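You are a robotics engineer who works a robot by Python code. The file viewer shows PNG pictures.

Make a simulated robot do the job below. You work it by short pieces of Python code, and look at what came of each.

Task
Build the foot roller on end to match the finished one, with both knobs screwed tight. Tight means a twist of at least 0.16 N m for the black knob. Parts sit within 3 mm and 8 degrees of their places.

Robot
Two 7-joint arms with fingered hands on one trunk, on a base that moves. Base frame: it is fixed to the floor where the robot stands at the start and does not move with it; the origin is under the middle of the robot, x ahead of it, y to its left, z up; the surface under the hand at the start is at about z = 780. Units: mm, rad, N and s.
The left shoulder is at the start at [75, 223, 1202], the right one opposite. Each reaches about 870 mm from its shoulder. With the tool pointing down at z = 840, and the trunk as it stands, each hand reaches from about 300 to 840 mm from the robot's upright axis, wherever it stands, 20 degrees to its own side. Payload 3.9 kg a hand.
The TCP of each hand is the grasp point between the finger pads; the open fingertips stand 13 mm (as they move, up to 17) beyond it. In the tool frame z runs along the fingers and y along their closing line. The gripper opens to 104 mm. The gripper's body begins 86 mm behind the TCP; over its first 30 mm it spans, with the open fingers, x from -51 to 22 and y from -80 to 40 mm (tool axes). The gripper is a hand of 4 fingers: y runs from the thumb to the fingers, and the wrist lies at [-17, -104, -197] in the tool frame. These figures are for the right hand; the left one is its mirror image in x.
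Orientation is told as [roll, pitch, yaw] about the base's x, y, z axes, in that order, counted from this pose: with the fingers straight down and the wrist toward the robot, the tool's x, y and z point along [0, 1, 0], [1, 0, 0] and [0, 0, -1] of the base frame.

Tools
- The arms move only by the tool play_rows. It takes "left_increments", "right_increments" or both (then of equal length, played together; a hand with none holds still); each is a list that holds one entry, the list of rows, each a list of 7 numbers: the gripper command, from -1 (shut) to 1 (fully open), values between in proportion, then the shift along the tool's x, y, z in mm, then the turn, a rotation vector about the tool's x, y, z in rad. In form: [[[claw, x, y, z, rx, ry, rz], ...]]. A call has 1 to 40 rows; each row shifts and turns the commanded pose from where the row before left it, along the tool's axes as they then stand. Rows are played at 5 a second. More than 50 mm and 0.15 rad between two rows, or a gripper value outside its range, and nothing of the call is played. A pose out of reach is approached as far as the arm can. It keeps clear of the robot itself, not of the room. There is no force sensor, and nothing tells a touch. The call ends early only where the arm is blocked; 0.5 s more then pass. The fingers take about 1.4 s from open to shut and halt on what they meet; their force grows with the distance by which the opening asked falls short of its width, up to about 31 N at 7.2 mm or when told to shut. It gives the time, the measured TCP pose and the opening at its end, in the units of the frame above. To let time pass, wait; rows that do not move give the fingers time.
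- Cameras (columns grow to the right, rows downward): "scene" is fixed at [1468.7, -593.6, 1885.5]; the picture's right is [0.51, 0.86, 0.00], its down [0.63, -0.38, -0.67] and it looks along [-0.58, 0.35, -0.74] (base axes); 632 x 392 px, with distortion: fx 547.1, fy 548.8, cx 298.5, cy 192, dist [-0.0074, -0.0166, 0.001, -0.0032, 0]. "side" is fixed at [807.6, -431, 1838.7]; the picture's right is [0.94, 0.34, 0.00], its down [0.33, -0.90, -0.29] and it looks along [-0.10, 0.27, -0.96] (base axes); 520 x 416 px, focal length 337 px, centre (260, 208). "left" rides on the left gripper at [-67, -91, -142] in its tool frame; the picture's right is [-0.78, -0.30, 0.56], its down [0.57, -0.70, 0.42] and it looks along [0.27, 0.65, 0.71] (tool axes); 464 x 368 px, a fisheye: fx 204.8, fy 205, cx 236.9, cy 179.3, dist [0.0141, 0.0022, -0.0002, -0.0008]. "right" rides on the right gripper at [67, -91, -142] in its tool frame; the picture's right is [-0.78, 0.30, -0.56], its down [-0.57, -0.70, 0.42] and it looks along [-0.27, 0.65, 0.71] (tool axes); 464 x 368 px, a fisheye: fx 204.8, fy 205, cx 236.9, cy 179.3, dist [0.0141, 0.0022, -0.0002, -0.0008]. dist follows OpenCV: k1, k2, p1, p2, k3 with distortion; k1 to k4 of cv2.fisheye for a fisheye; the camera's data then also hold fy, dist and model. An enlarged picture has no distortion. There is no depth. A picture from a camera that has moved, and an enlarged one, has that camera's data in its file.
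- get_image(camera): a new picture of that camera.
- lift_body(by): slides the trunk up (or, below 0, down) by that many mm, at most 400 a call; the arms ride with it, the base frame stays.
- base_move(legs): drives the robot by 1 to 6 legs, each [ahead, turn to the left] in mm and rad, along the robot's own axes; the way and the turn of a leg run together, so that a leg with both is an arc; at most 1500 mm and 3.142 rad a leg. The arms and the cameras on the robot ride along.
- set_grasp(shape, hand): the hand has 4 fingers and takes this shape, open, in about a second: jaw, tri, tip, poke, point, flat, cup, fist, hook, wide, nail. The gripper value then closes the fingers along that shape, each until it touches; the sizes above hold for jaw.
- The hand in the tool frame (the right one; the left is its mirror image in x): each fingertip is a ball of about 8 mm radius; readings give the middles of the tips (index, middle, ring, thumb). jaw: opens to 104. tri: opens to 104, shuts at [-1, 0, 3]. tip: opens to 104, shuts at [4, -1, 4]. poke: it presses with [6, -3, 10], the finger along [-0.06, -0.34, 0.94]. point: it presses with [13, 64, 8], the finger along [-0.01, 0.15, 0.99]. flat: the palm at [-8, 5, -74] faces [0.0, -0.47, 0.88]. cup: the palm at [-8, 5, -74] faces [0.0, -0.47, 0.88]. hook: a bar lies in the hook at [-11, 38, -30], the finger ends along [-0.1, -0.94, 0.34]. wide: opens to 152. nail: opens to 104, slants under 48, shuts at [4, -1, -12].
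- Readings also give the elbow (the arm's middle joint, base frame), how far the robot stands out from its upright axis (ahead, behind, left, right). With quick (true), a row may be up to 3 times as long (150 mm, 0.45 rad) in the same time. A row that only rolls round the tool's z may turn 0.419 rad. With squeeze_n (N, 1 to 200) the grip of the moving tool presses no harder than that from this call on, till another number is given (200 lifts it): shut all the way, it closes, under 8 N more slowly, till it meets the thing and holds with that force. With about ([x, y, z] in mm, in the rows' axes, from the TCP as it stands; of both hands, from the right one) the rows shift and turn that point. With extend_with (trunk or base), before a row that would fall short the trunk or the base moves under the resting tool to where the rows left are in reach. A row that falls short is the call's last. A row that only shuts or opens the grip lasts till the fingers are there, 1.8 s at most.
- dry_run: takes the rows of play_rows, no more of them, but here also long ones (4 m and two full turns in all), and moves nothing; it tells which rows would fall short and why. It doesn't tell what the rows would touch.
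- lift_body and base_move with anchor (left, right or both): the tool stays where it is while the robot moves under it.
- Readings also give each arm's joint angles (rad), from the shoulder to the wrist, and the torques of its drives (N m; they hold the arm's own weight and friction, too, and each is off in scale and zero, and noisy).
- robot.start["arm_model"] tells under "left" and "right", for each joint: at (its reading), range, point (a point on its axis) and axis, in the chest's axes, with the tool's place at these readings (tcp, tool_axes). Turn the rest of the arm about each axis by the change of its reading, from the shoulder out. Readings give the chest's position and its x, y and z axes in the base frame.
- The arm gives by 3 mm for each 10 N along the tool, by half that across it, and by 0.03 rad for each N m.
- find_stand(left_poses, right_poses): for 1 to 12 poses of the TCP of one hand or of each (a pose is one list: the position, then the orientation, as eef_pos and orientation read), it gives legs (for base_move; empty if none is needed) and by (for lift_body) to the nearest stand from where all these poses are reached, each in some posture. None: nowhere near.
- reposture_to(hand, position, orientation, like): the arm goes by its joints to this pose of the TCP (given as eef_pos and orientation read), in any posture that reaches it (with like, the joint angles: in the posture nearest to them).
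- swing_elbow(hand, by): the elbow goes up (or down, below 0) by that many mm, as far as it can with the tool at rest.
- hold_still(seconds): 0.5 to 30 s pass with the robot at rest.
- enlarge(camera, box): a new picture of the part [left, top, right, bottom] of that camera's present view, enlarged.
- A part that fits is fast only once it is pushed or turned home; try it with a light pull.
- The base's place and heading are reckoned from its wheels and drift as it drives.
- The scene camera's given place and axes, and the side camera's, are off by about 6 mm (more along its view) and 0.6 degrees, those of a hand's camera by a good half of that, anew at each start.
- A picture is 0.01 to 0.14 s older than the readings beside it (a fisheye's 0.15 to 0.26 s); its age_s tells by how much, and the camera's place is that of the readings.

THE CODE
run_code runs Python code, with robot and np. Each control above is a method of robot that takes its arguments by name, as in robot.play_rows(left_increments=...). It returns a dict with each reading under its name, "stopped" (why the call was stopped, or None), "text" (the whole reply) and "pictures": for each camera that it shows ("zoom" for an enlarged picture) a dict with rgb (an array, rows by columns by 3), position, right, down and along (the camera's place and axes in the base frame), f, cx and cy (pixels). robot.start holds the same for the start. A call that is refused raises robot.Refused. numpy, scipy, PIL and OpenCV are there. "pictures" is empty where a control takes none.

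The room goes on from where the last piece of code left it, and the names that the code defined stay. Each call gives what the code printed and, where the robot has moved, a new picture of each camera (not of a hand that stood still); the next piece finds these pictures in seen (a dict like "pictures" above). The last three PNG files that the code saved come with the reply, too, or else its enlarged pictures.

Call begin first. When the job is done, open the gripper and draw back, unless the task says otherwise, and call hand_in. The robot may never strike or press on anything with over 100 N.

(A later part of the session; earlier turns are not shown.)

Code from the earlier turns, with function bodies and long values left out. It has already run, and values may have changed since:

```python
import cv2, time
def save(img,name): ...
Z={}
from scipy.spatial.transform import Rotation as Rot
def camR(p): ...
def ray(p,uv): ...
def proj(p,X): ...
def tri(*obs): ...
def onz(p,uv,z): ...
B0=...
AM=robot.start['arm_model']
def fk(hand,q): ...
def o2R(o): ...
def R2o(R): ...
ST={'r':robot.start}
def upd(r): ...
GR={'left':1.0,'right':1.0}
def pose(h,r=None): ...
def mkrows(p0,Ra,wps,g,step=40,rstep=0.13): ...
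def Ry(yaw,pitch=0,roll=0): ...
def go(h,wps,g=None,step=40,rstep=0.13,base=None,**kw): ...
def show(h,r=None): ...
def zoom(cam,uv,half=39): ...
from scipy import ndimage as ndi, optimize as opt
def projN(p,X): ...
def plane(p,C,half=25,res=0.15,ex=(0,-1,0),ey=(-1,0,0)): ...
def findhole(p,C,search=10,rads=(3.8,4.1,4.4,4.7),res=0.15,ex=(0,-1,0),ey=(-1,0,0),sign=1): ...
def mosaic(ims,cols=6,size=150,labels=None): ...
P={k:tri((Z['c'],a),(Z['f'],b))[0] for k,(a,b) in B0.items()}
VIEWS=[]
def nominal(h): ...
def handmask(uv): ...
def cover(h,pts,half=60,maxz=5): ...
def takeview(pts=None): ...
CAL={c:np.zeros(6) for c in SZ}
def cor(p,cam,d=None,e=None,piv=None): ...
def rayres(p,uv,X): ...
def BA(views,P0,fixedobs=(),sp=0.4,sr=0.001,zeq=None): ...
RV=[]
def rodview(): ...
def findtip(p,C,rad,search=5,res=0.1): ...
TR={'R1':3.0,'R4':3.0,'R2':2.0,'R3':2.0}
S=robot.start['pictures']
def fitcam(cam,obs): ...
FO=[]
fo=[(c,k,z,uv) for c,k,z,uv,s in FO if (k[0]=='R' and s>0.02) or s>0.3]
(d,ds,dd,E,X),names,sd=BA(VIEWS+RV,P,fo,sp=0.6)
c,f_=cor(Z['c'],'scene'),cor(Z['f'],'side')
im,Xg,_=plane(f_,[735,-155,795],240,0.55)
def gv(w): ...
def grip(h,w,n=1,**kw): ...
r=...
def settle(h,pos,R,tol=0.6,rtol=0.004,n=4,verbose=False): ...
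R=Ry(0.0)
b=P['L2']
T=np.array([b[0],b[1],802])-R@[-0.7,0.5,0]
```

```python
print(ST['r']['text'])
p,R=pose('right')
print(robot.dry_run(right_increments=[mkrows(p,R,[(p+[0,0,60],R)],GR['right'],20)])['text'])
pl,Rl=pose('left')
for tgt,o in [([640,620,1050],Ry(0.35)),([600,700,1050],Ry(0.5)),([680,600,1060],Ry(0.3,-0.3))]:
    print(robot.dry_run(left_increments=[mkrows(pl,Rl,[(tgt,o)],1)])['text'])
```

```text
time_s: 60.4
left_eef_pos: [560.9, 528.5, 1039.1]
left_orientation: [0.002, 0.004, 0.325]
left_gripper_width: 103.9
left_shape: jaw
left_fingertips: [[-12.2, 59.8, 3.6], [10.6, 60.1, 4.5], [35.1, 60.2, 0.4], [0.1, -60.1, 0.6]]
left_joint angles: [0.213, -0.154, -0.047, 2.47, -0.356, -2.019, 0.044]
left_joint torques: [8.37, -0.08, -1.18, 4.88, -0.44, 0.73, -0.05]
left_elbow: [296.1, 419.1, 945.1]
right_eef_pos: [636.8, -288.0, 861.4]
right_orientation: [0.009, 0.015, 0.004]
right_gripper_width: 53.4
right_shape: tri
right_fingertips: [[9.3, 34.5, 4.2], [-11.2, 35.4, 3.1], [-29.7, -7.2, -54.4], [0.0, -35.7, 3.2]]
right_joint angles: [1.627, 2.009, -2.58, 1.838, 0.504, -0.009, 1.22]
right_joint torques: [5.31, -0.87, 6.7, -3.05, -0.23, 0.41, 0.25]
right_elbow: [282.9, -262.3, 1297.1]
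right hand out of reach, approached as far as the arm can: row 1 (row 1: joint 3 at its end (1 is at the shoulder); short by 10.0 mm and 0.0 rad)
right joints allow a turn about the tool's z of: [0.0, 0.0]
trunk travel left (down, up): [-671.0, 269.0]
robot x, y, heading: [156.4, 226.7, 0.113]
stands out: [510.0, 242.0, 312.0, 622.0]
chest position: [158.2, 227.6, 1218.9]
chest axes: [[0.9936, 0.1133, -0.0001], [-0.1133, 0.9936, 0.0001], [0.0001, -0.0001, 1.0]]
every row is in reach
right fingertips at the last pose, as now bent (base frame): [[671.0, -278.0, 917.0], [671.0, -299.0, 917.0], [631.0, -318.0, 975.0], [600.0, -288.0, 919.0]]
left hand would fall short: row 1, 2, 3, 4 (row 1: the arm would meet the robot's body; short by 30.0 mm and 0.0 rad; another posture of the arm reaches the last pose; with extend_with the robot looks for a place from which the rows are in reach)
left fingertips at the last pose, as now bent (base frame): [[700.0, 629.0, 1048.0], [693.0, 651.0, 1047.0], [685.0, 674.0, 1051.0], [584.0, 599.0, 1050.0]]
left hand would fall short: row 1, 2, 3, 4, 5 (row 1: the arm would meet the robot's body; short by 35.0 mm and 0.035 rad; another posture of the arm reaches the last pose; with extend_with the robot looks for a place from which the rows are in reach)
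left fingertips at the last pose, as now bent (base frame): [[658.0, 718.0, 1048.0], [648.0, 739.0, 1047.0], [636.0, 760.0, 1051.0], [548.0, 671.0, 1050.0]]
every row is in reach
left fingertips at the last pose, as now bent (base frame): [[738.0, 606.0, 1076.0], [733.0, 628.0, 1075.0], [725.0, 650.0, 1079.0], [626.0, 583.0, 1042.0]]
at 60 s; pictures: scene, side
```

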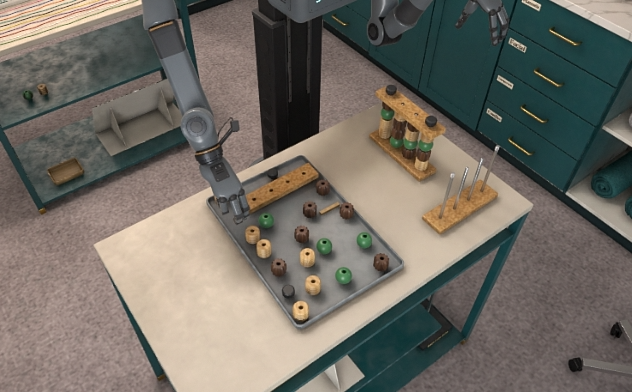

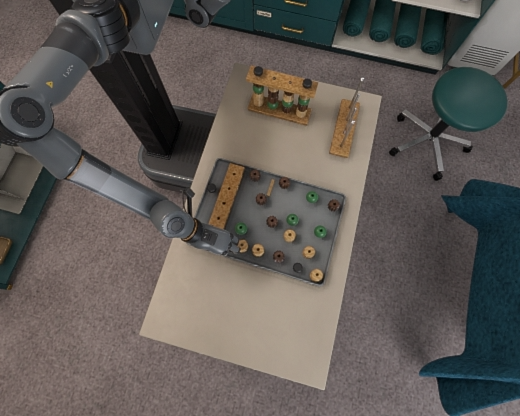

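```python
class Fail(Exception): pass
def upd(r):
    if 'right_eef_pos' in r: ST['r']=r
    if r.get('stopped'): print('STOPPED',r['stopped']); raise Fail(r['stopped'])
    for l in r['text'].split('\n'):
        if 'out of reach' in l or 'short by' in l: print(l); raise Fail(l)
    return r
def go(h,wps,g=None,step=40,rstep=0.13,base=None,check=True,**kw):
    if g is not None: GR[h]=g
    p,R=pose(h) if base is None else base
    rows=mkrows(p,R,wps,GR[h],step,rstep)
    for i in range(0,len(rows),40):
        if check:
            t=robot.dry_run(**{h+'_increments':[rows[i:i+40]]})['text']
            if 'every row is in reach' not in t: print(t); raise Fail('dry')
        r=upd(robot.play_rows(**{h+'_increments':[rows[i:i+40]]},**kw))
    return r
p,R=pose('right')
go('right',[(p+[0,0,70],R)],step=15);show('right')
go('left',[([680,600,1060],Ry(0.3,-0.3)),([680,680,1060],Ry(0.45,-0.5))]);show('left')
r=upd(robot.swing_elbow(hand='left',by=60));show('left')
r=upd(robot.swing_elbow(hand='right',by=-250));show('right')
print(r['text'])
```

```text
right t 62.2 pos [636.6, -289.0, 931.2] ori [0.007, 0.011, 0.004] w 53.5 elbow [267.2, -250.4, 1340.5] q [0.693, 2.133, -1.588, 1.824, -0.175, 0.194, 2.016] chestz 1215.8
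STOPPED stopped in row 1 (right hand): the arm was blocked; the commanded pose is now the measured one
Traceback (most recent call last):
  File "code23", line 20, in <module>
    go('left',[([680,600,1060],Ry(0.3,-0.3)),([680,680,1060],Ry(0.45,-0.5))]);show('left')
    ~~^^^^^^^^^^^^^^^^^^^^^^^^^^^^^^^^^^^^^^^^^^^^^^^^^^^^^^^^^^^^^^^^^^^^^^^
  File "code23", line 16, in go
    r=upd(robot.play_rows(**{h+'_increments':[rows[i:i+40]]},**kw))
  File "code23", line 4, in upd
    if r.get('stopped'): print('STOPPED',r['stopped']); raise Fail(r['stopped'])
                                                        ^^^^^^^^^^^^^^^^^^^^^^^^
Fail: stopped in row 1 (right hand): the arm was blocked; the commanded pose is now the measured one
at 63 s; pictures: scene, right, left, side
```

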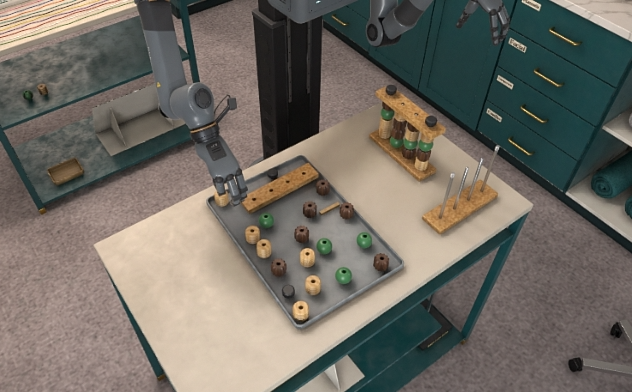

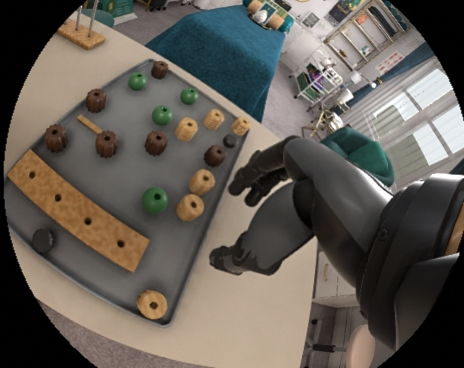

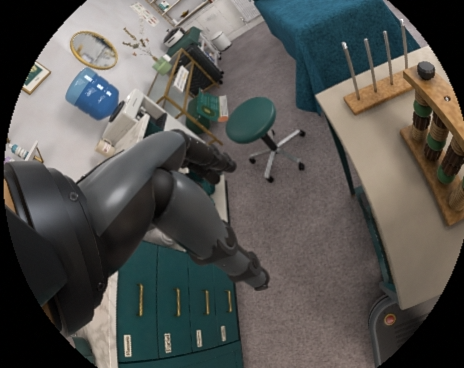

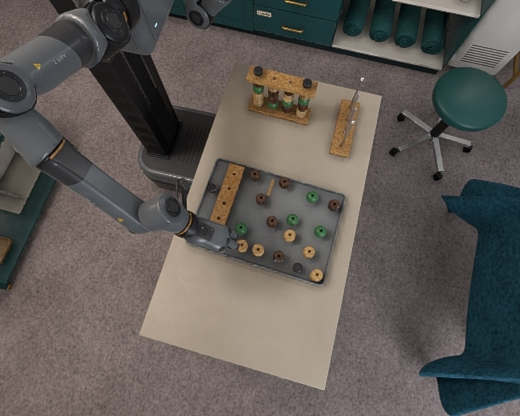

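```python
show('right');show('left')
r=upd(robot.swing_elbow(hand='right',by=-280));show('right')
print(r['text'])
```

```text
right t 63.1 pos [636.9, -288.7, 931.3] ori [0.008, 0.013, 0.004] w 53.5 elbow [265.6, -249.7, 1341.1] q [0.684, 2.131, -1.58, 1.822, -0.182, 0.197, 2.025] chestz 1215.9
left t 63.1 pos [560.6, 532.5, 1038.8] ori [0.014, 0.0, 0.333] w 103.9 elbow [301.0, 407.7, 946.6] q [0.225, -0.176, -0.031, 2.463, -0.389, -2.016, 0.009] chestz 1215.9
STOPPED stopped (right hand): the arm was blocked; the commanded pose is now the measured one
Traceback (most recent call last):
  File "code24", line 2, in <module>
    r=upd(robot.swing_elbow(hand='right',by=-280));show('right')
  File "code23", line 4, in upd
    if r.get('stopped'): print('STOPPED',r['stopped']); raise Fail(r['stopped'])
                                                        ^^^^^^^^^^^^^^^^^^^^^^^^
Fail: stopped (right hand): the arm was blocked; the commanded pose is now the measured one
at 65 s; pictures: scene, side
```

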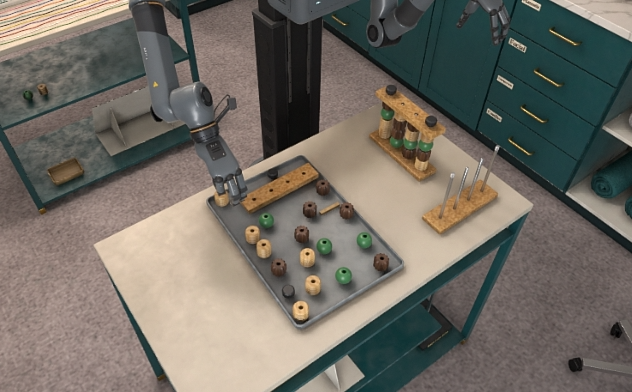

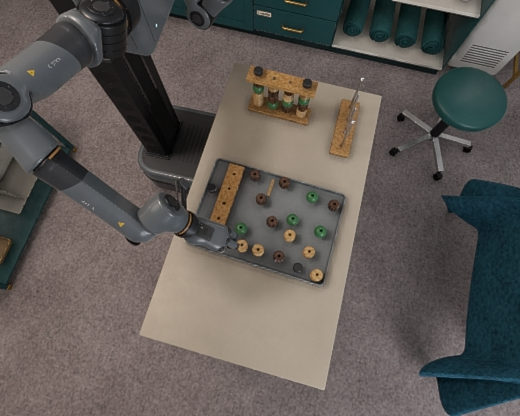

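```python
print(ST['r']['text'])
r=robot.enlarge(camera='side',box=[0,0,260,260])
r=robot.enlarge(camera='scene',box=[80,0,400,220])
```

```text
time_s: 64.9
left_eef_pos: [560.1, 534.0, 1039.2]
left_orientation: [0.02, 0.002, 0.334]
left_gripper_width: 103.9
left_shape: jaw
left_fingertips: [[-12.2, 59.8, 3.6], [10.6, 60.1, 4.5], [35.1, 60.2, 0.4], [0.1, -60.1, 0.6]]
left_joint angles: [0.236, -0.176, -0.028, 2.461, -0.394, -2.023, 0.003]
left_joint torques: [7.66, -4.2, -1.96, 4.86, -0.44, 0.75, -0.03]
left_elbow: [303.7, 410.4, 943.9]
right_eef_pos: [636.2, -289.1, 931.3]
right_orientation: [0.006, 0.013, 0.004]
right_gripper_width: 53.5
right_shape: tri
right_fingertips: [[9.3, 34.5, 4.2], [-11.2, 35.4, 3.1], [-29.7, -7.2, -54.4], [0.0, -35.7, 3.2]]
right_joint angles: [1.314, 2.145, -2.084, 1.728, -0.691, 0.311, 2.407]
right_joint torques: [5.11, 3.15, 7.58, -3.63, 0.65, -0.33, 0.26]
right_elbow: [249.5, -256.9, 1311.9]
right hand out of reach, approached as far as the arm can: row 1
trunk travel left (down, up): [-667.0, 273.0]
robot x, y, heading: [156.4, 226.7, 0.113]
stands out: [510.0, 242.0, 318.0, 672.0]
chest position: [157.8, 227.6, 1214.4]
chest axes: [[0.9936, 0.1133, 0.0], [-0.1133, 0.9936, 0.0002], [0.0001, -0.0002, 1.0]]
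stopped (right hand): the arm was blocked; the commanded pose is now the measured one
at 65 s; pictures: 154_zoom.png, 155_zoom.png
```

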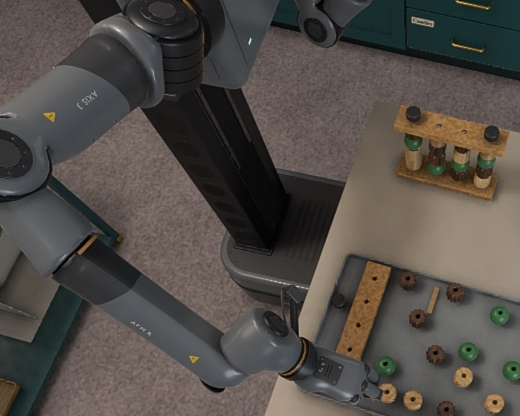

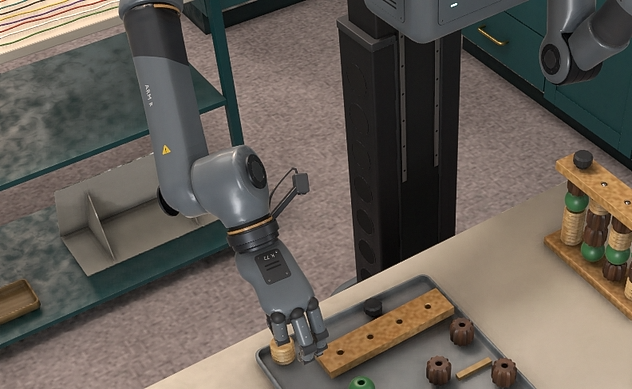

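```python
def chest(r=None):
    r=r or ST['r']; return np.array(r['chest position']),np.array(r['chest axes']).T
def fkw(h,q,r=None):
    c,A=chest(r); p,R,pts=fk(h,q); return c+A@p,A@R,c+pts@A.T
r=upd(robot.lift_body(by=100))
ql=[0.35,0.55,-0.1,1.8,0.0,-1.2,0.3]
p,R,pts=fkw('left',ql);print(p,R2o(R),pts[3],pts[5])
q0=np.array(r['left_joint angles'])
for s in np.linspace(0,1,6): a=fkw('left',q0+(np.array(ql)-q0)*s);print('L',a[0],a[2][3])
qr=np.array([-0.012,1.1,0.04,1.894,0.764,-1.201,0.616]);q0=np.array(r['right_joint angles'])
for s in np.linspace(0,1,6): a=fkw('right',q0+(qr-q0)*s);print('R',a[0],a[2][3],R2o(a[1]))
print(r['left_joint torques'])
```

```text
STOPPED the arm was blocked; the commanded pose is now the measured one
Traceback (most recent call last):
  File "code26", line 5, in <module>
    r=upd(robot.lift_body(by=100))
  File "code23", line 4, in upd
    if r.get('stopped'): print('STOPPED',r['stopped']); raise Fail(r['stopped'])
                                                        ^^^^^^^^^^^^^^^^^^^^^^^^
Fail: the arm was blocked; the commanded pose is now the measured one
at 66 s; pictures: scene, right, left, side
```

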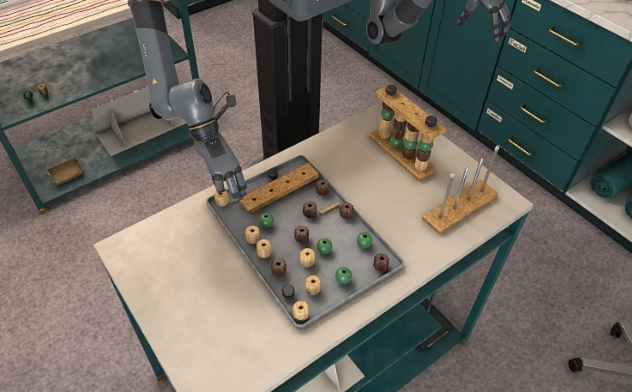

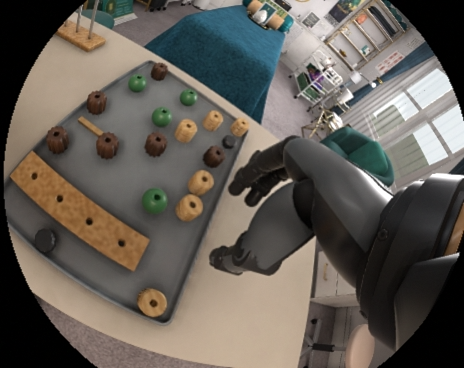

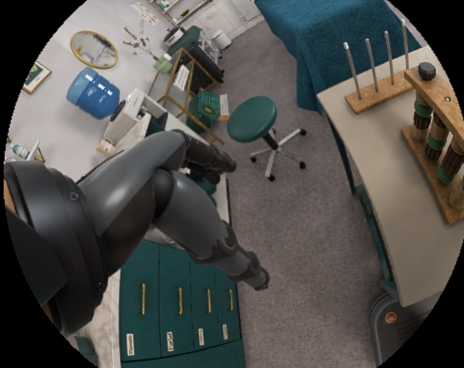

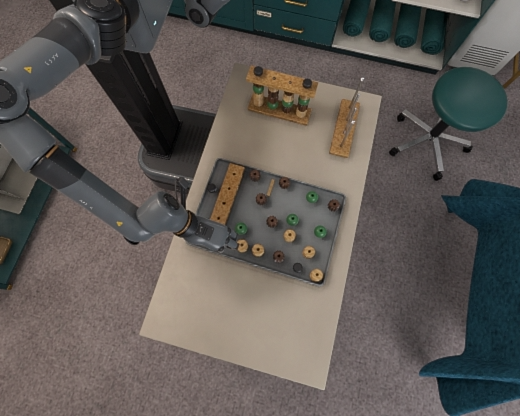

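```python
r=ST['r'];print(r['text'])
ql=[0.35,0.55,-0.1,1.8,0.0,-1.2,0.3]
p,R,pts=fkw('left',ql);print(p,R2o(R),pts[3],pts[5])
q0=np.array(r['left_joint angles'])
for s in np.linspace(0,1,6): a=fkw('left',q0+(np.array(ql)-q0)*s);print('L',a[0],a[2][3])
qr=np.array([-0.012,1.1,0.04,1.894,0.764,-1.201,0.616]);q0=np.array(r['right_joint angles'])
for s in np.linspace(0,1,6): a=fkw('right',q0+(qr-q0)*s);print('R',a[0],a[2][3],R2o(a[1]))
r=robot.enlarge(camera='scene',box=[280,0,520,120])
```

```text
time_s: 65.8
left_eef_pos: [560.4, 533.8, 1046.7]
left_orientation: [0.018, 0.002, 0.335]
left_gripper_width: 103.9
left_shape: jaw
left_fingertips: [[-12.2, 59.8, 3.6], [10.6, 60.1, 4.5], [35.1, 60.2, 0.4], [0.1, -60.1, 0.6]]
left_joint angles: [0.229, -0.176, -0.028, 2.463, -0.391, -2.018, 0.003]
left_joint torques: [9.12, -2.56, -1.36, 4.65, -0.46, 0.8, -0.02]
left_elbow: [298.7, 412.2, 953.8]
right_eef_pos: [636.9, -289.8, 938.3]
right_orientation: [0.008, 0.014, 0.004]
right_gripper_width: 53.5
right_shape: tri
right_fingertips: [[9.3, 34.5, 4.2], [-11.2, 35.4, 3.1], [-29.7, -7.2, -54.4], [0.0, -35.7, 3.2]]
right_joint angles: [1.321, 2.142, -2.096, 1.726, -0.684, 0.307, 2.4]
right_joint torques: [5.26, 3.08, 7.69, -3.5, 0.68, -0.47, 0.24]
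right_elbow: [249.5, -258.2, 1320.7]
trunk travel left (down, up): [-675.0, 265.0]
robot x, y, heading: [156.4, 226.7, 0.113]
stands out: [510.0, 242.0, 318.0, 672.0]
chest position: [158.3, 226.0, 1224.7]
chest axes: [[0.9936, 0.1133, -0.0007], [-0.1133, 0.9936, 0.0006], [0.0008, -0.0005, 1.0]]
stopped: the arm was blocked; the commanded pose is now the measured one
[ 775.5   685.44 1024.9 ] [ 0.34 -0.35  0.17] [ 316.75  609.91 1003.93] [ 622.88  608.71 1168.68]
L [ 559.9   533.3  1047.72] [299.85 410.92 953.58]
L [ 615.33  553.07 1046.31] [305.65 452.3  951.85]
L [ 665.77  574.82 1041.51] [310.6  493.75 956.22]
L [ 710.    602.37 1034.42] [314.33 534.4  966.56]
L [ 746.91  638.68 1027.67] [316.49 573.39 982.6 ]
L [ 775.5   685.44 1024.9 ] [ 316.75  609.91 1003.93]
R [ 635.69 -291.09  938.66] [ 248.8  -258.52 1322.24] [0.01 0.01 0.  ]
R [ 774.62 -214.27 1000.33] [ 310.52 -259.77 1312.41] [-0.16 -0.29  0.22]
R [ 852.31 -138.8  1038.35] [ 355.1  -258.04 1273.  ] [-0.24 -0.48  0.26]
R [ 873.8  -116.2  1044.65] [ 371.97 -254.94 1214.77] [-0.2 -0.5  0.1]
R [ 842.45 -145.89 1013.21] [ 356.42 -250.15 1150.82] [-0.1  -0.32 -0.1 ]
R [ 756.4  -199.05  963.14] [ 309.08 -241.22 1093.96] [-0.   0.  -0.2]
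at 66 s; pictures: 158_zoom.png
```

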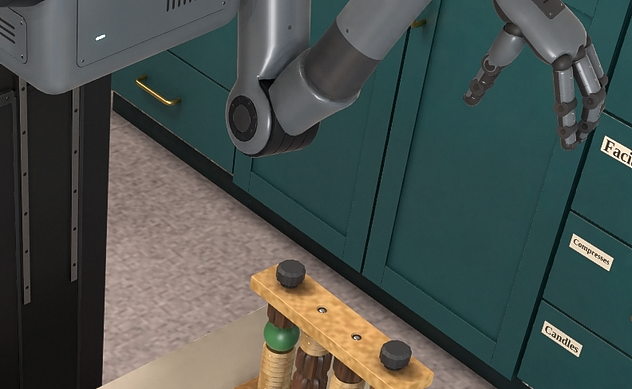

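```python
def repost(h,q=None,pos=None,R=None):
    if pos is None: pos,R,_=fkw(h,q)
    return upd(robot.reposture_to(hand=h,position=[float(x) for x in pos],orientation=[float(x) for x in R2o(R)],like=[float(x) for x in q]))
r=repost('left',ql);show('left');print(r['left_joint torques']);show('right')
```

```text
left t 68.2 pos [775.5, 684.8, 1024.1] ori [0.338, -0.349, 0.169] w 104.0 elbow [303.3, 663.8, 1042.6] q [0.358, 0.806, -0.264, 1.827, 0.124, -1.175, 0.531] chestz 1221.8
[12.58, 8.41, 7.26, 6.08, -1.41, 0.7, 0.04]
right t 68.2 pos [636.4, -290.3, 939.4] ori [0.008, 0.013, 0.004] w 53.5 elbow [247.7, -256.8, 1319.3] q [1.316, 2.147, -2.08, 1.728, -0.696, 0.318, 2.414] chestz 1221.8
at 68 s; pictures: scene, left, side
```

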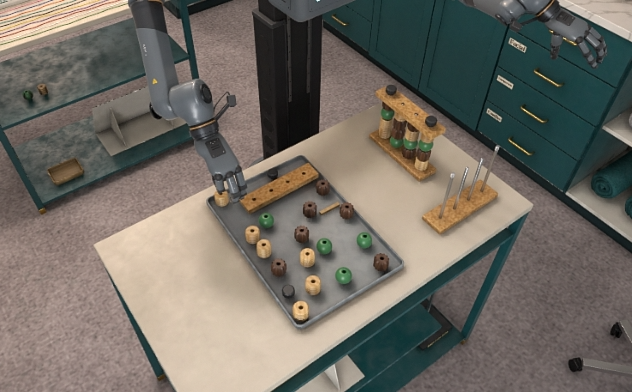

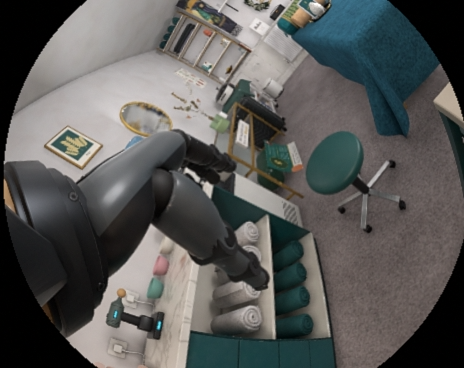

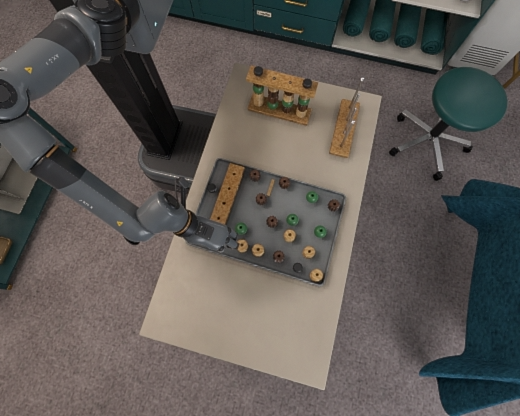

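```python
r=repost('right',qr,[756,-199,965],Ry(-0.2));show('right');show('left');print(r['right_joint torques'])
```

```text
right t 72.0 pos [756.8, -199.3, 965.3] ori [0.002, 0.0, -0.201] w 53.5 elbow [308.5, -240.8, 1092.2] q [-0.01, 1.094, 0.056, 1.895, 0.77, -1.215, 0.611] chestz 1221.9
left t 72.0 pos [775.4, 684.7, 1024.0] ori [0.338, -0.35, 0.17] w 104.0 elbow [303.4, 666.0, 1042.5] q [0.356, 0.806, -0.264, 1.827, 0.122, -1.173, 0.532] chestz 1221.9
[8.46, 10.12, 8.59, 2.44, -1.39, 0.71, 0.36]
at 72 s; pictures: scene, right, side
```

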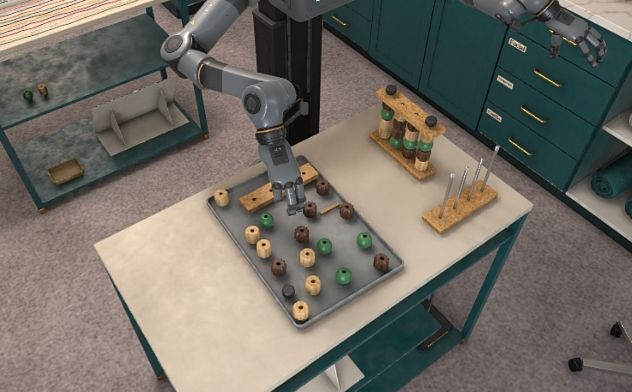

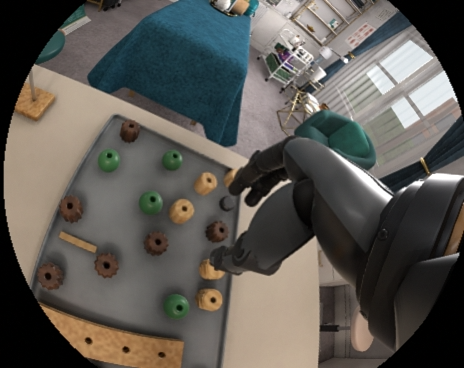

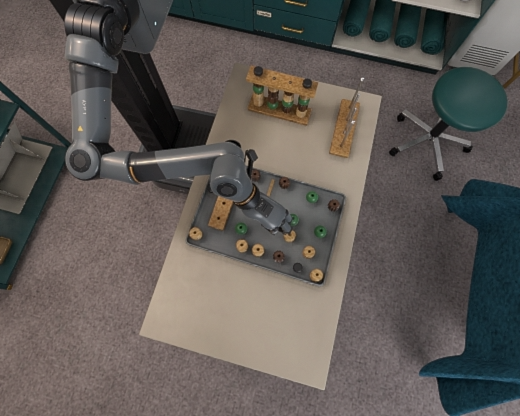

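```python
FH={'scene':53,'side':44}
def fz(cam,X,half=None):
    return cor(zoom(cam,proj(cor(S[cam],cam),X),half or FH[cam]),cam)
ZH=812.65
g=onz(cor(S['scene'],'scene'),(251,228),ZH);print(g); P['L2']=g
def survey(keys,search=8,cams=('scene','side')):
    ims=[];lab=[]
    for cam in cams:
        q=cor(S[cam],cam); todo=list(keys)
        while todo:
            k0=todo[0]; z=fz(cam,P[k0],70)
            H,W=z['rgb'].shape[:2]
            for k in list(todo):
                uv=proj(z,P[k])
                if k==k0 or (40<uv[0]<W-40 and 40<uv[1]<H-40):
                    todo.remove(k); f=findhole(z,P[k],search=search,rads=(4.4,))
                    SV.setdefault(k,{})[cam]=f; ims.append(f['vis']);lab.append('%s %s %.2f'%(cam[:2],k,f['score']))
    for k in keys:
        good=[SV[k][c]['X'] for c in cams if SV[k][c]['score']>0.32]
        print(k,[ (SV[k][c]['X']-P[k])[:2].round(1).tolist() for c in cams],len(good))
        if good and np.ptp(np.array(good),axis=0).max()<1.5: P[k]=np.mean(good,0)
    return mosaic(ims,12,90,lab)
SV={}
BEADS=[k for k in P if k[0] in 'LDG']
for k in BEADS: P[k][2]=ZH
save(survey(BEADS+['H1','H4']),'m.png')
P['K1']=np.array([529.9,-124,802.]);P['K2']=np.array([871.8,-273.7,800.])
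print(P['L2'])
```

```text
[ 680.75 -267.93  812.65]
L1 [[-0.5, -0.1], [0.0, 0.0]] 2
L2 [[7.5, -2.6], [7.8, -1.4]] 0
L3 [[-0.3, 0.0], [-0.3, 0.1]] 2
L4 [[-0.1, 0.0], [-0.1, 0.0]] 1
L5 [[0.0, 0.0], [-0.1, 0.0]] 2
L6 [[-0.1, -0.1], [-0.1, 0.0]] 2
D1 [[-0.1, 0.1], [-0.1, 0.1]] 2
D2 [[0.0, 0.0], [-7.6, -1.5]] 1
D3 [[0.0, 0.1], [0.0, 0.1]] 2
D4 [[0.0, 0.0], [1.6, -6.8]] 1
D5 [[0.0, 0.0], [-0.1, 0.0]] 2
D6 [[0.1, 0.0], [-0.1, -0.1]] 2
G1 [[-0.3, 0.2], [0.0, 0.0]] 1
G2 [[0.0, 0.0], [0.1, 0.0]] 1
G3 [[0.1, 0.0], [-0.1, -0.1]] 2
G4 [[0.1, 0.0], [-0.1, -0.2]] 2
H1 [[-0.3, -0.2], [-0.3, 0.0]] 2
H4 [[0.0, -0.1], [5.5, -5.7]] 1
[ 680.75 -267.93  812.65]
at 72 s; pictures: m.png
```

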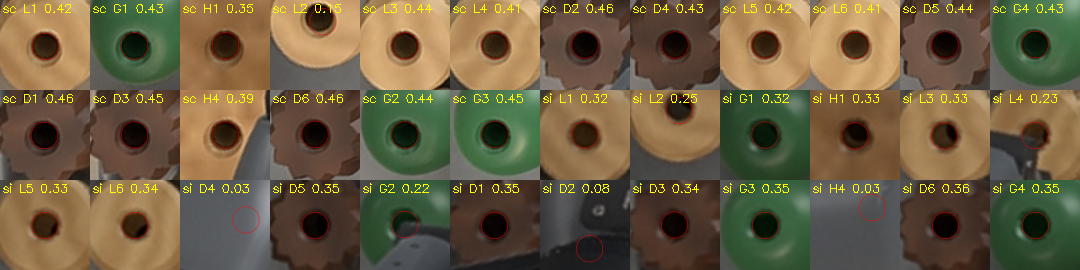

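```python
P['L2']=P['L2']+[9,-2,0]; survey(['L2']); print(P['L2'])
LEFT=set(BEADS)
def segd(p,a,b):
    a=np.array(a,float);b=np.array(b,float);t=np.clip((p-a)@(b-a)/((b-a)@(b-a)),0,1);return np.linalg.norm(p-a-t*(b-a))
RIM=[(520,-319),(506,-15),(949,3),(961,-299)]
def clearance(k,yaw,w=50,rim=True):
    c=P[k][:2]; ey=np.array([np.cos(yaw),np.sin(yaw)]); ex=np.array([-np.sin(yaw),np.cos(yaw)])
    pts=[(c+ex*x+ey*y,rr) for x,y,rr in [(9.5,w/2+8,9),(-11,w/2+8,9),(0,-w/2-8,9),(9.5,w/2+18,10),(-11,w/2+18,10),(0,-w/2-22,12)]]
    m=99;who=None
    for i,(p,rr) in enumerate(pts):
        ds=[(np.linalg.norm(p-P[j][:2])-(20 if j[0]=='G' else 18)-rr,j) for j in LEFT if j!=k]
        ds+=[(np.linalg.norm(p-P[j][:2])-15-rr,j) for j in('K1','K2') if j!=k]
        ds.append((min(segd(p,(589-25+0,-243),(581-25,-24)),segd(p,(589+25,-243),(581+25,-24)),segd(p,(564,-243),(614,-243)))-rr,'board'))
        if i<3:
            ds.append((segd(p,(708,-30),(710,-88))-6-rr+2,'stick'))
            if rim: ds+=[(segd(p,RIM[j],RIM[(j+1)%4])-3-rr+2,'rim') for j in range(4)]
        dd=min(ds)
        if dd[0]<m: m,who=dd
    return m,who
for k in BEADS:
    print(k,' '.join('%.1f:%3.0f'%(y,clearance(k,y)[0]) for y in np.arange(-1.4,0.9,0.2)))
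def ik(h,pos,R,qref=None,ez=-110,r=None):
    c,A=chest(r); pl=A.T@(np.array(pos)-c); Rl=A.T@R; rg=np.array(AM[h]['range'])
    if qref is None: qref=np.array([0.4,0.9,-0.3,1.7,0.6,-1.2,0.6])
    def f(q):
        p,Rq,pts=fk(h,q)
        return np.concatenate([(p-pl),200*Rot.from_matrix(Rl.T@Rq).as_rotvec(),0.3*(q-qref),[2.0*(q[1]-qref[1])]])
    s=opt.least_squares(f,qref,bounds=(rg[:,0]+0.08,rg[:,1]-0.08))
    return s.x,np.linalg.norm(s.fun[:6])
for k,yaw in [('L1',-1.0),('L1',0),('L2',-1.2),('L6',-0.6),('D6',0),('D1',-0.4),('D1',0.2),('G1',0),('R1',0.1),('R4',0.1)]:
    pos=P[k]+([0,0,-10] if k[0]!='R' else [0,0,30]); q,e=ik('right',pos,Ry(yaw)); print(k,yaw,q,round(e,1),fkw('right',q)[2][3])
```

```text
L2 [[-0.1, 0.6], [-0.1, 0.9]] 2
[ 689.6  -269.18  812.65]
L1 -1.4: -8 -1.2: -9 -1.0: -8 -0.8: -9 -0.6: -5 -0.4: -1 -0.2:  1 -0.0:  2 0.2:  1 0.4: -0 0.6: -3 0.8: -8
L2 -1.4:-17 -1.2:-23 -1.0:-21 -0.8:-12 -0.6: -5 -0.4:-14 -0.2:-20 -0.0:-18 0.2:-19 0.4:-20 0.6:-13 0.8: -4
L3 -1.4: -1 -1.2: -1 -1.0: -1 -0.8:  1 -0.6:  3 -0.4: -7 -0.2:-16 -0.0:-24 0.2:-22 0.4:-13 0.6: -4 0.8:  6
L4 -1.4:-26 -1.2:-19 -1.0:-10 -0.8: -0 -0.6: -2 -0.4: -6 -0.2: -4 -0.0:  1 0.2: 10 0.4: 17 0.6: 10 0.8:  4
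L5 -1.4: -7 -1.2:  0 -1.0:  2 -0.8:  1 -0.6:  0 -0.4:  1 -0.2:  3 -0.0:  8 0.2: 16 0.4: 17 0.6:  8 0.8: -1
L6 -1.4: -1 -1.2: -5 -1.0: -9 -0.8: -8 -0.6: -5 -0.4: -9 -0.2:-11 -0.0:-12 0.2: -7 0.4:-10 0.6: -6 0.8:-10
D1 -1.4: -4 -1.2: -6 -1.0: -8 -0.8: -8 -0.6: -3 -0.4: -5 -0.2: -7 -0.0: -6 0.2: -7 0.4: -9 0.6:-11 0.8: -7
D2 -1.4:  8 -1.2: 10 -1.0:  7 -0.8:  9 -0.6: 10 -0.4: 11 -0.2: 11 -0.0:  6 0.2:  2 0.4: -2 0.6: -6 0.8:-12
D3 -1.4:  1 -1.2: -1 -1.0: -3 -0.8: -7 -0.6: -8 -0.4: -2 -0.2: -2 -0.0: -7 0.2: -7 0.4: -9 0.6: -6 0.8: -3
D4 -1.4: 21 -1.2: 13 -1.0:  7 -0.8:  2 -0.6: -1 -0.4:  1 -0.2: -1 -0.0: -5 0.2: -8 0.4: -7 0.6: -8 0.8: -8
D5 -1.4: -0 -1.2: -1 -1.0: -0 -0.8:  2 -0.6: -1 -0.4: -4 -0.2: -6 -0.0:-10 0.2: -9 0.4: -2 0.6:  6 0.8:  9
D6 -1.4:  6 -1.2:  1 -1.0: -4 -0.8: -9 -0.6: -8 -0.4: -7 -0.2: -9 -0.0: -8 0.2: -9 0.4: -7 0.6: -7 0.8: -9
G1 -1.4:-17 -1.2:-14 -1.0:-16 -0.8:-16 -0.6: -9 -0.4: -1 -0.2: -4 -0.0: -5 0.2: -4 0.4: -2 0.6:  3 0.8: 10
G2 -1.4:-14 -1.2:-19 -1.0:-16 -0.8: -8 -0.6:  1 -0.4:  8 -0.2: 10 -0.0:  1 0.2: -7 0.4:-11 0.6:-10 0.8: -3
G3 -1.4: -1 -1.2:  1 -1.0:  4 -0.8:  7 -0.6:  7 -0.4:  3 -0.2:  2 -0.0:  4 0.2:  2 0.4:  4 0.6:  6 0.8:  2
G4 -1.4:  4 -1.2:  9 -1.0: 15 -0.8: 11 -0.6:  8 -0.4:  6 -0.2:  6 -0.0:  7 0.2:  6 0.4:  5 0.6:  6 0.8:  8
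L1 -1.0 [-0.71  0.88  0.08  2.06  0.13 -1.14  1.49] 0.0 [ 130.58 -214.3  1081.26]
L1 0 [ 0.13  2.   -1.17  2.02  2.45  0.2  -0.59] 0.0 [ 297.58 -258.17 1319.34]
L2 -1.2 [-0.07  0.89 -0.2   1.66  0.21 -1.4   1.6 ] 0.0 [ 290.34 -206.61 1034.3 ]
L6 -0.6 [ 1.05  0.75 -1.76  0.36  1.56 -0.47  0.87] 14.2 [ 519.01  -92.1  1126.3 ]
D6 0 [ 0.8   0.82 -1.02  1.05  0.82 -0.67  0.71] 0.0 [ 485.42 -128.41 1099.19]
D1 -0.4 [-0.17  0.89 -0.5   2.11  0.01 -1.24  1.33] 0.0 [ 257.46 -204.55 1028.39]
D1 0.2 [-0.29  0.9  -0.3   2.12  0.37 -0.89  0.57] 0.0 [ 229.93 -211.87 1038.04]
G1 0 [-0.36  0.9   0.06  1.86  0.72 -0.82  0.27] 0.0 [ 215.73 -219.36 1049.72]
R1 0.1 [ 1.1   0.82 -1.08  1.53  0.81 -1.16  1.01] 0.0 [ 528.6  -101.15 1166.44]
R4 0.1 [ 1.47  0.51 -1.49  1.28  0.97 -1.08  1.3 ] 0.0 [ 563.83   14.49 1224.31]
at 72 s; pictures: 172_zoom.png, 173_zoom.png
```

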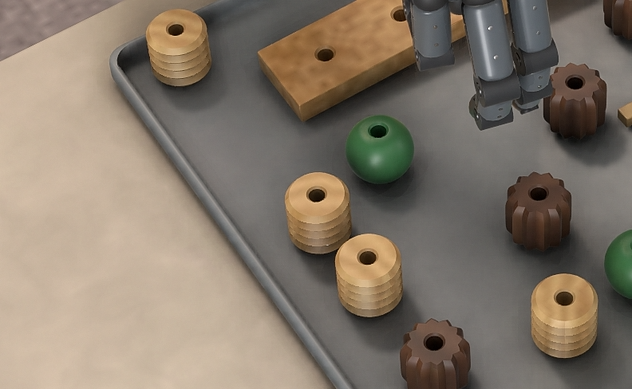

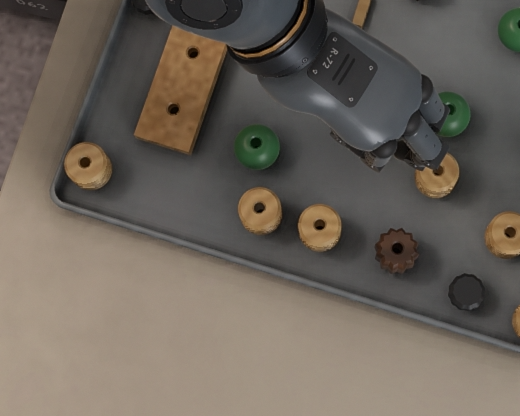

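```python
def qnow(h): return np.array(ST['r'][h+'_joint angles'])
def pathinfo(h,q):
    q0=qnow(h); return np.array([fkw(h,q0+(q-q0)*s)[0] for s in np.linspace(0,1,11)])
def hop(h,pos,R,qref=None):
    q,e=ik(h,pos,R,qref)
    if e>3: raise Fail('ik %.1f'%e)
    return repost(h,q,pos,R)
def around(k,yaw,z=802,w=50):
    R=Ry(yaw); b=P[k]; T=np.array([b[0],b[1],z])-R@[-0.7,0.5,0]
    if abs(ST['r']['right_gripper_width']-w)>3: grip('right',w)
    hop('right',T+[0,0,85],R)
    go('right',[(T+[0,0,35],R)],step=25);settle('right',T+[0,0,35],R,tol=1,rtol=0.006,n=2)
    go('right',[(T,R)],step=12);e=settle('right',T,R,tol=0.8,rtol=0.006,n=2);show('right');return T,R
T,R=around('L4',0.35)
za=cor(zoom('right',(220,220),45),'right')
f=findhole(za,P['L4'],search=6,rads=(4.4,));print(f['X']-P['L4'],f['score'])
zb=fz('scene',P['L4'])
```

```text
right t 78.4 pos [816.2, -189.5, 802.3] ori [0.0, 0.006, 0.353] w 49.8 elbow [383.0, -174.7, 1037.2] q [0.293, 0.812, -0.113, 1.251, 1.047, -0.944, -0.382] chestz 1222.2
[-1.05 -1.65  0.  ] 0.25417613161634317
at 78 s; pictures: scene, right, side, 188_zoom.png, 189_zoom.png
```

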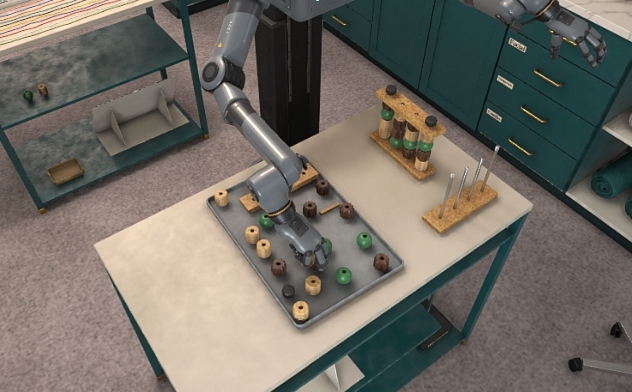

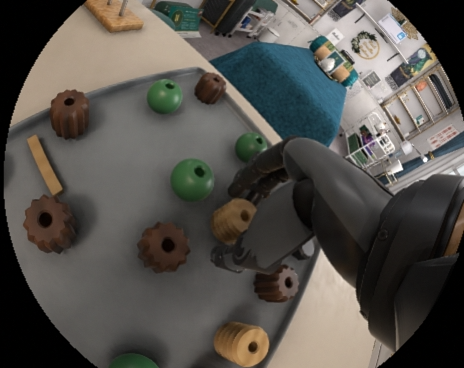

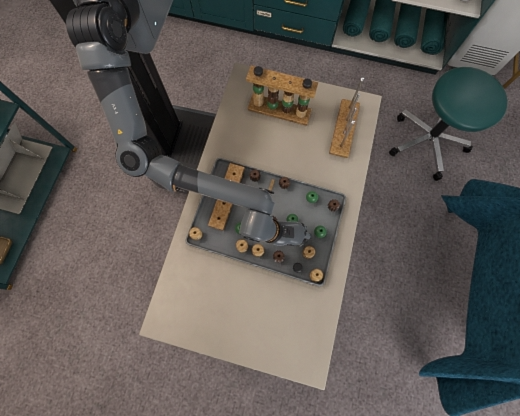

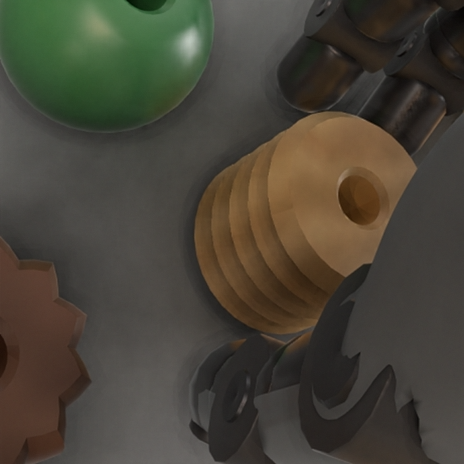

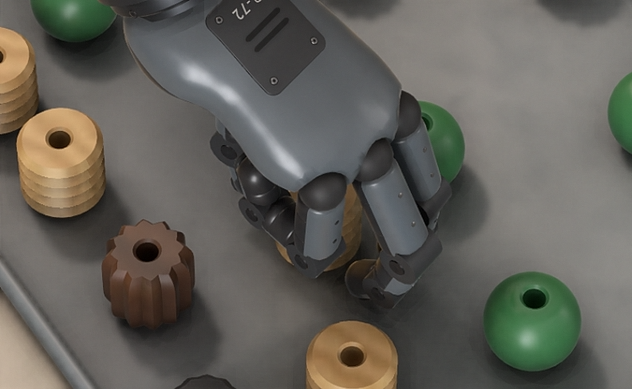

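```python
r=grip('right',0,squeeze_n=10);show('right');print(r['right_fingertips'])
za=cor(zoom('right',(228,222),36),'right')
pg=pose('right')
go('right',[(T+[0,0,16],R)],step=8);go('right',[(T+[0,0,100],R)],step=30);show('right');print(ST['r']['right_fingertips'])
zb=cor(zoom('right',(228,222),36),'right')
zc=fz('scene',pose('right')[0])
```

```text
right t 79.7 pos [816.3, -189.7, 802.3] ori [0.0, 0.004, 0.353] w 27.8 elbow [383.0, -174.7, 1037.2] q [0.293, 0.812, -0.113, 1.251, 1.047, -0.944, -0.382] chestz 1222.2
[[9.2, 20.7, 4.6], [-11.1, 17.8, 3.9], [-29.7, -7.2, -54.4], [-0.2, -28.0, 3.0]]
right t 81.6 pos [818.5, -190.3, 900.0] ori [0.001, -0.005, 0.341] w 25.7 elbow [377.6, -198.7, 1061.2] q [0.274, 0.922, -0.024, 1.463, 1.066, -1.114, -0.239] chestz 1222.2
[[8.3, 18.8, 3.9], [-11.6, 18.8, 4.4], [-29.7, -6.5, -63.3], [-0.4, -25.5, 3.2]]
at 82 s; pictures: scene, right, side, 192_zoom.png, 197_zoom.png, 198_zoom.png
```

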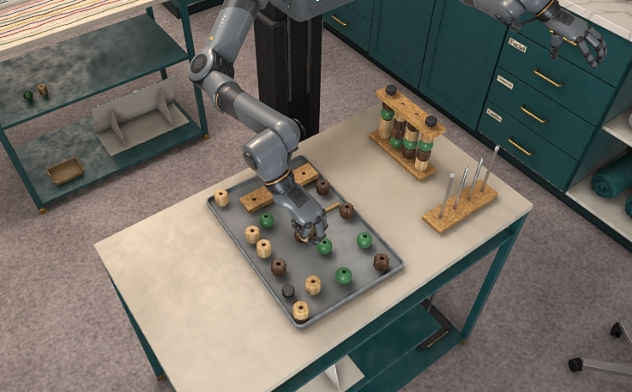

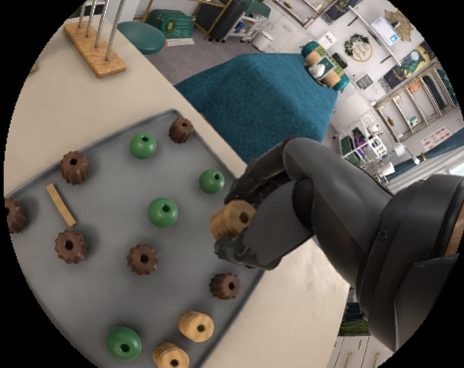

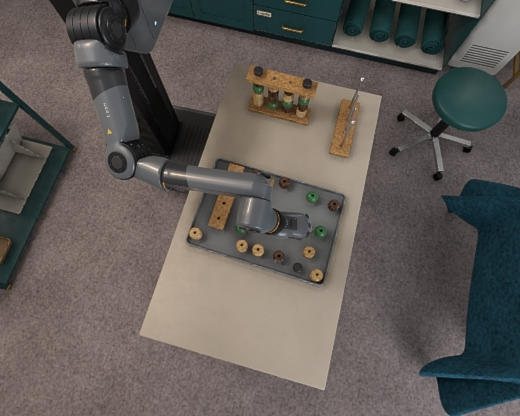

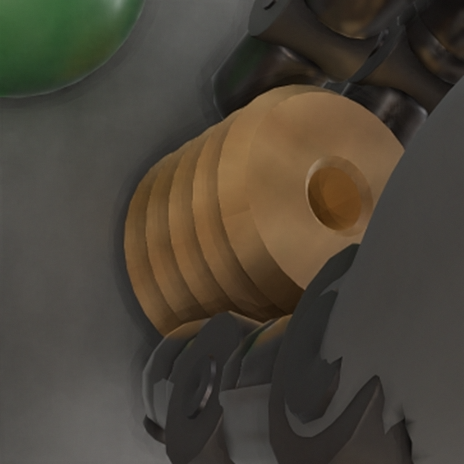

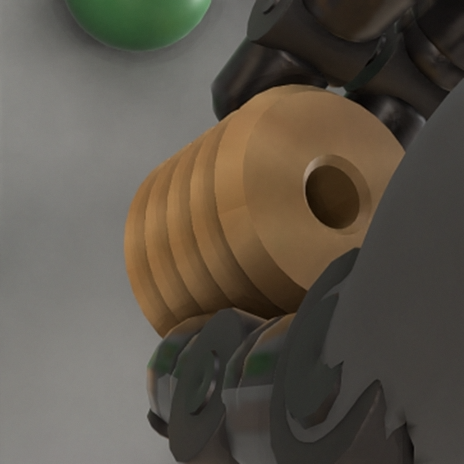

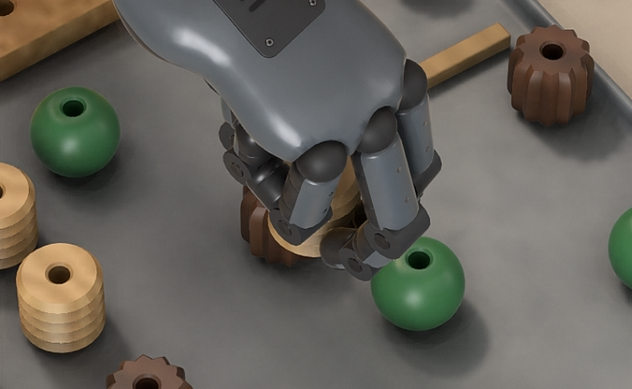

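```python
def inhand(zt,z=None):
    p,R=pose('right')
    if z is None: z=cor(zoom('right',(228,222),36),'right')
    f=findhole(z,p+R@[-1,-1,zt],search=7,rads=(4.4,),res=0.1,ex=R[:,0],ey=R[:,1])
    return R.T@(f['X']-p),f,z
zt=-(ZH-pg[0][2]); hb,f,_=inhand(zt,zb); print(hb,f['score'])
def draw(z,circs,name=None):
    im=z['rgb'].copy()
    for C,ax,rad in circs:
        e1=np.cross(ax,[1,0.1,0]);e1/=np.linalg.norm(e1);e2=np.cross(ax,e1);t=np.linspace(0,2*np.pi,72)[:,None]
        for u in projN(z,C+rad*(np.cos(t)*e1+np.sin(t)*e2)): cv2.circle(im,(int(round(u[0])),int(round(u[1]))),1,(255,0,0),-1)
    return im
p,R=pose('right'); ax=R[:,2]; C=p+R@hb
save(draw(zb,[(C,ax,4.4),(C-1.2*ax,ax,14.2),(C+1.8*ax,ax,17),(C+28*ax,ax,17)]),'m.png')
RY=0.15
Rr=Ry(RY); T=P['R1']+[0,0,22+30]-Rr@[hb[0],hb[1],0]
q,e=ik('right',[880,100,1030],Rr);print(q,pathinfo('right',q))
```

```text
[  0.2   -0.7  -10.35] 0.2763989876767611
[ 0.92  0.87 -0.73  1.62  0.81 -1.29  0.74] [[ 818.25 -190.52  901.43]
 [ 831.73 -156.83  912.12]
 [ 843.34 -123.89  923.74]
 [ 853.14  -91.83  936.1 ]
 [ 861.22  -60.75  949.01]
 [ 867.67  -30.77  962.3 ]
 [ 872.62   -1.97  975.83]
 [ 876.19   25.58  989.46]
 [ 878.52   51.79 1003.09]
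 [ 879.76   76.62 1016.63]
 [ 880.05  100.01 1030.02]]
at 82 s; pictures: m.png
```

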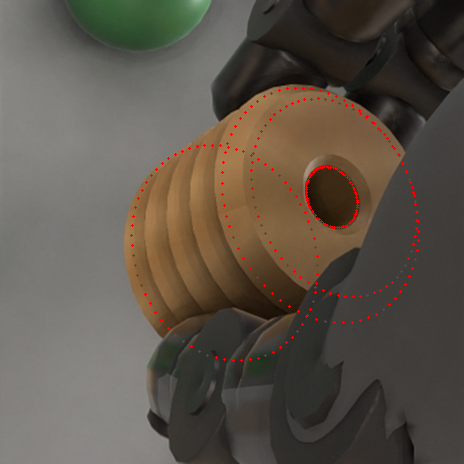

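```python
hop('right',[880,100,1030],Rr)
go('right',[(T+[0,0,10],Rr),(T,Rr)],step=25);settle('right',T,Rr,tol=0.8,rtol=0.005,n=3,verbose=True);show('right')
def seerods(keys,search=5):
    q=cor(nominal('right'),'right');out={};ims=[]
    for k in keys:
        uv=proj(q,P[k])
        z=cor(zoom('right',uv,36),'right'); f=findtip(z,P[k],TR[k],search=search); out[k]=f; ims.append(f['vis'])
        print(k,uv,f['X']-P[k],round(f['score'],3))
    return out,ims
o,ims=seerods(['R1','R2','R3'])
hb,f,z=inhand(zt);print(hb,f['score'])
save(mosaic(ims+[f['vis'],cv2.resize(z['rgb'],(200,200))],5,200),'m.png')
```

```text
err [-1.62 -1.53 -0.86] 0.0045
err [-0.42 -0.53 -0.16] 0.0052
err [-0.92  1.07 -0.26] 0.0052
right t 86.3 pos [885.8, 168.0, 1007.9] ori [0.007, -0.004, 0.154] w 26.7 elbow [519.8, -87.2, 1127.2] q [0.972, 0.709, -0.799, 1.515, 0.709, -1.286, 0.808] chestz 1222.3
R1 [210.66 233.97] [-1.   0.8  0. ] 0.015
R2 [168.63 209.16] [-1.3  1.   0. ] 0.08
R3 [132.18 179.96] [-1.4  0.9  0. ] 0.09
[ -2.6   -2.2  -10.35] 0.30239068625261556
at 86 s; pictures: scene, right, side, m.png
```

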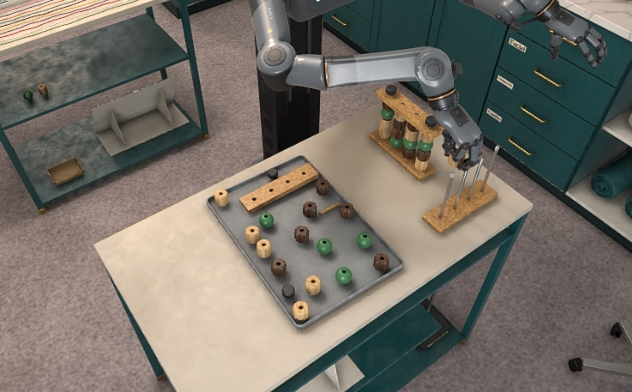

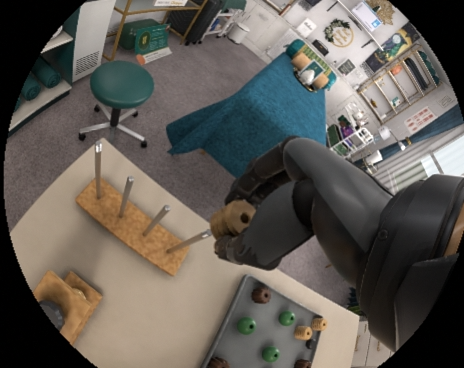

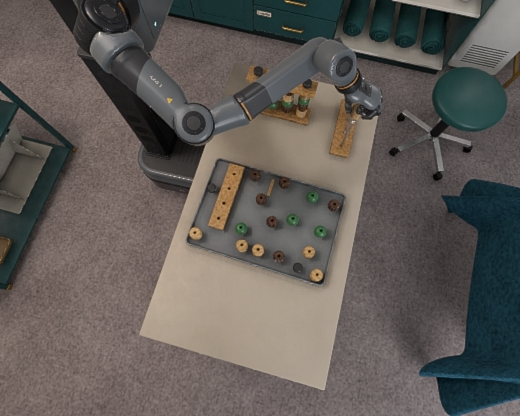

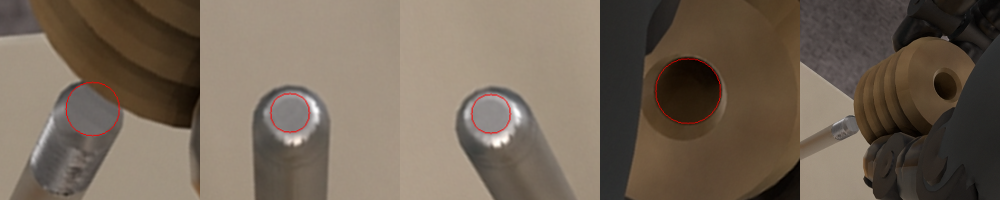

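```python
p,R=pose('right'); ax=R[:,2]; C=p+R@hb
a=draw(z,[(C,ax,4.4),(C-1.2*ax,ax,14.2),(C+1.8*ax,ax,17),(C+29*ax,ax,17)])
save(np.hstack([zb['rgb'],z['rgb'],a]),'m.png');print(ST['r']['right_fingertips'])
```

```text
[[8.3, 18.8, 3.9], [-11.6, 18.8, 4.4], [-30.3, -4.9, -64.5], [-0.4, -25.5, 3.2]]
at 86 s; pictures: m.png
```

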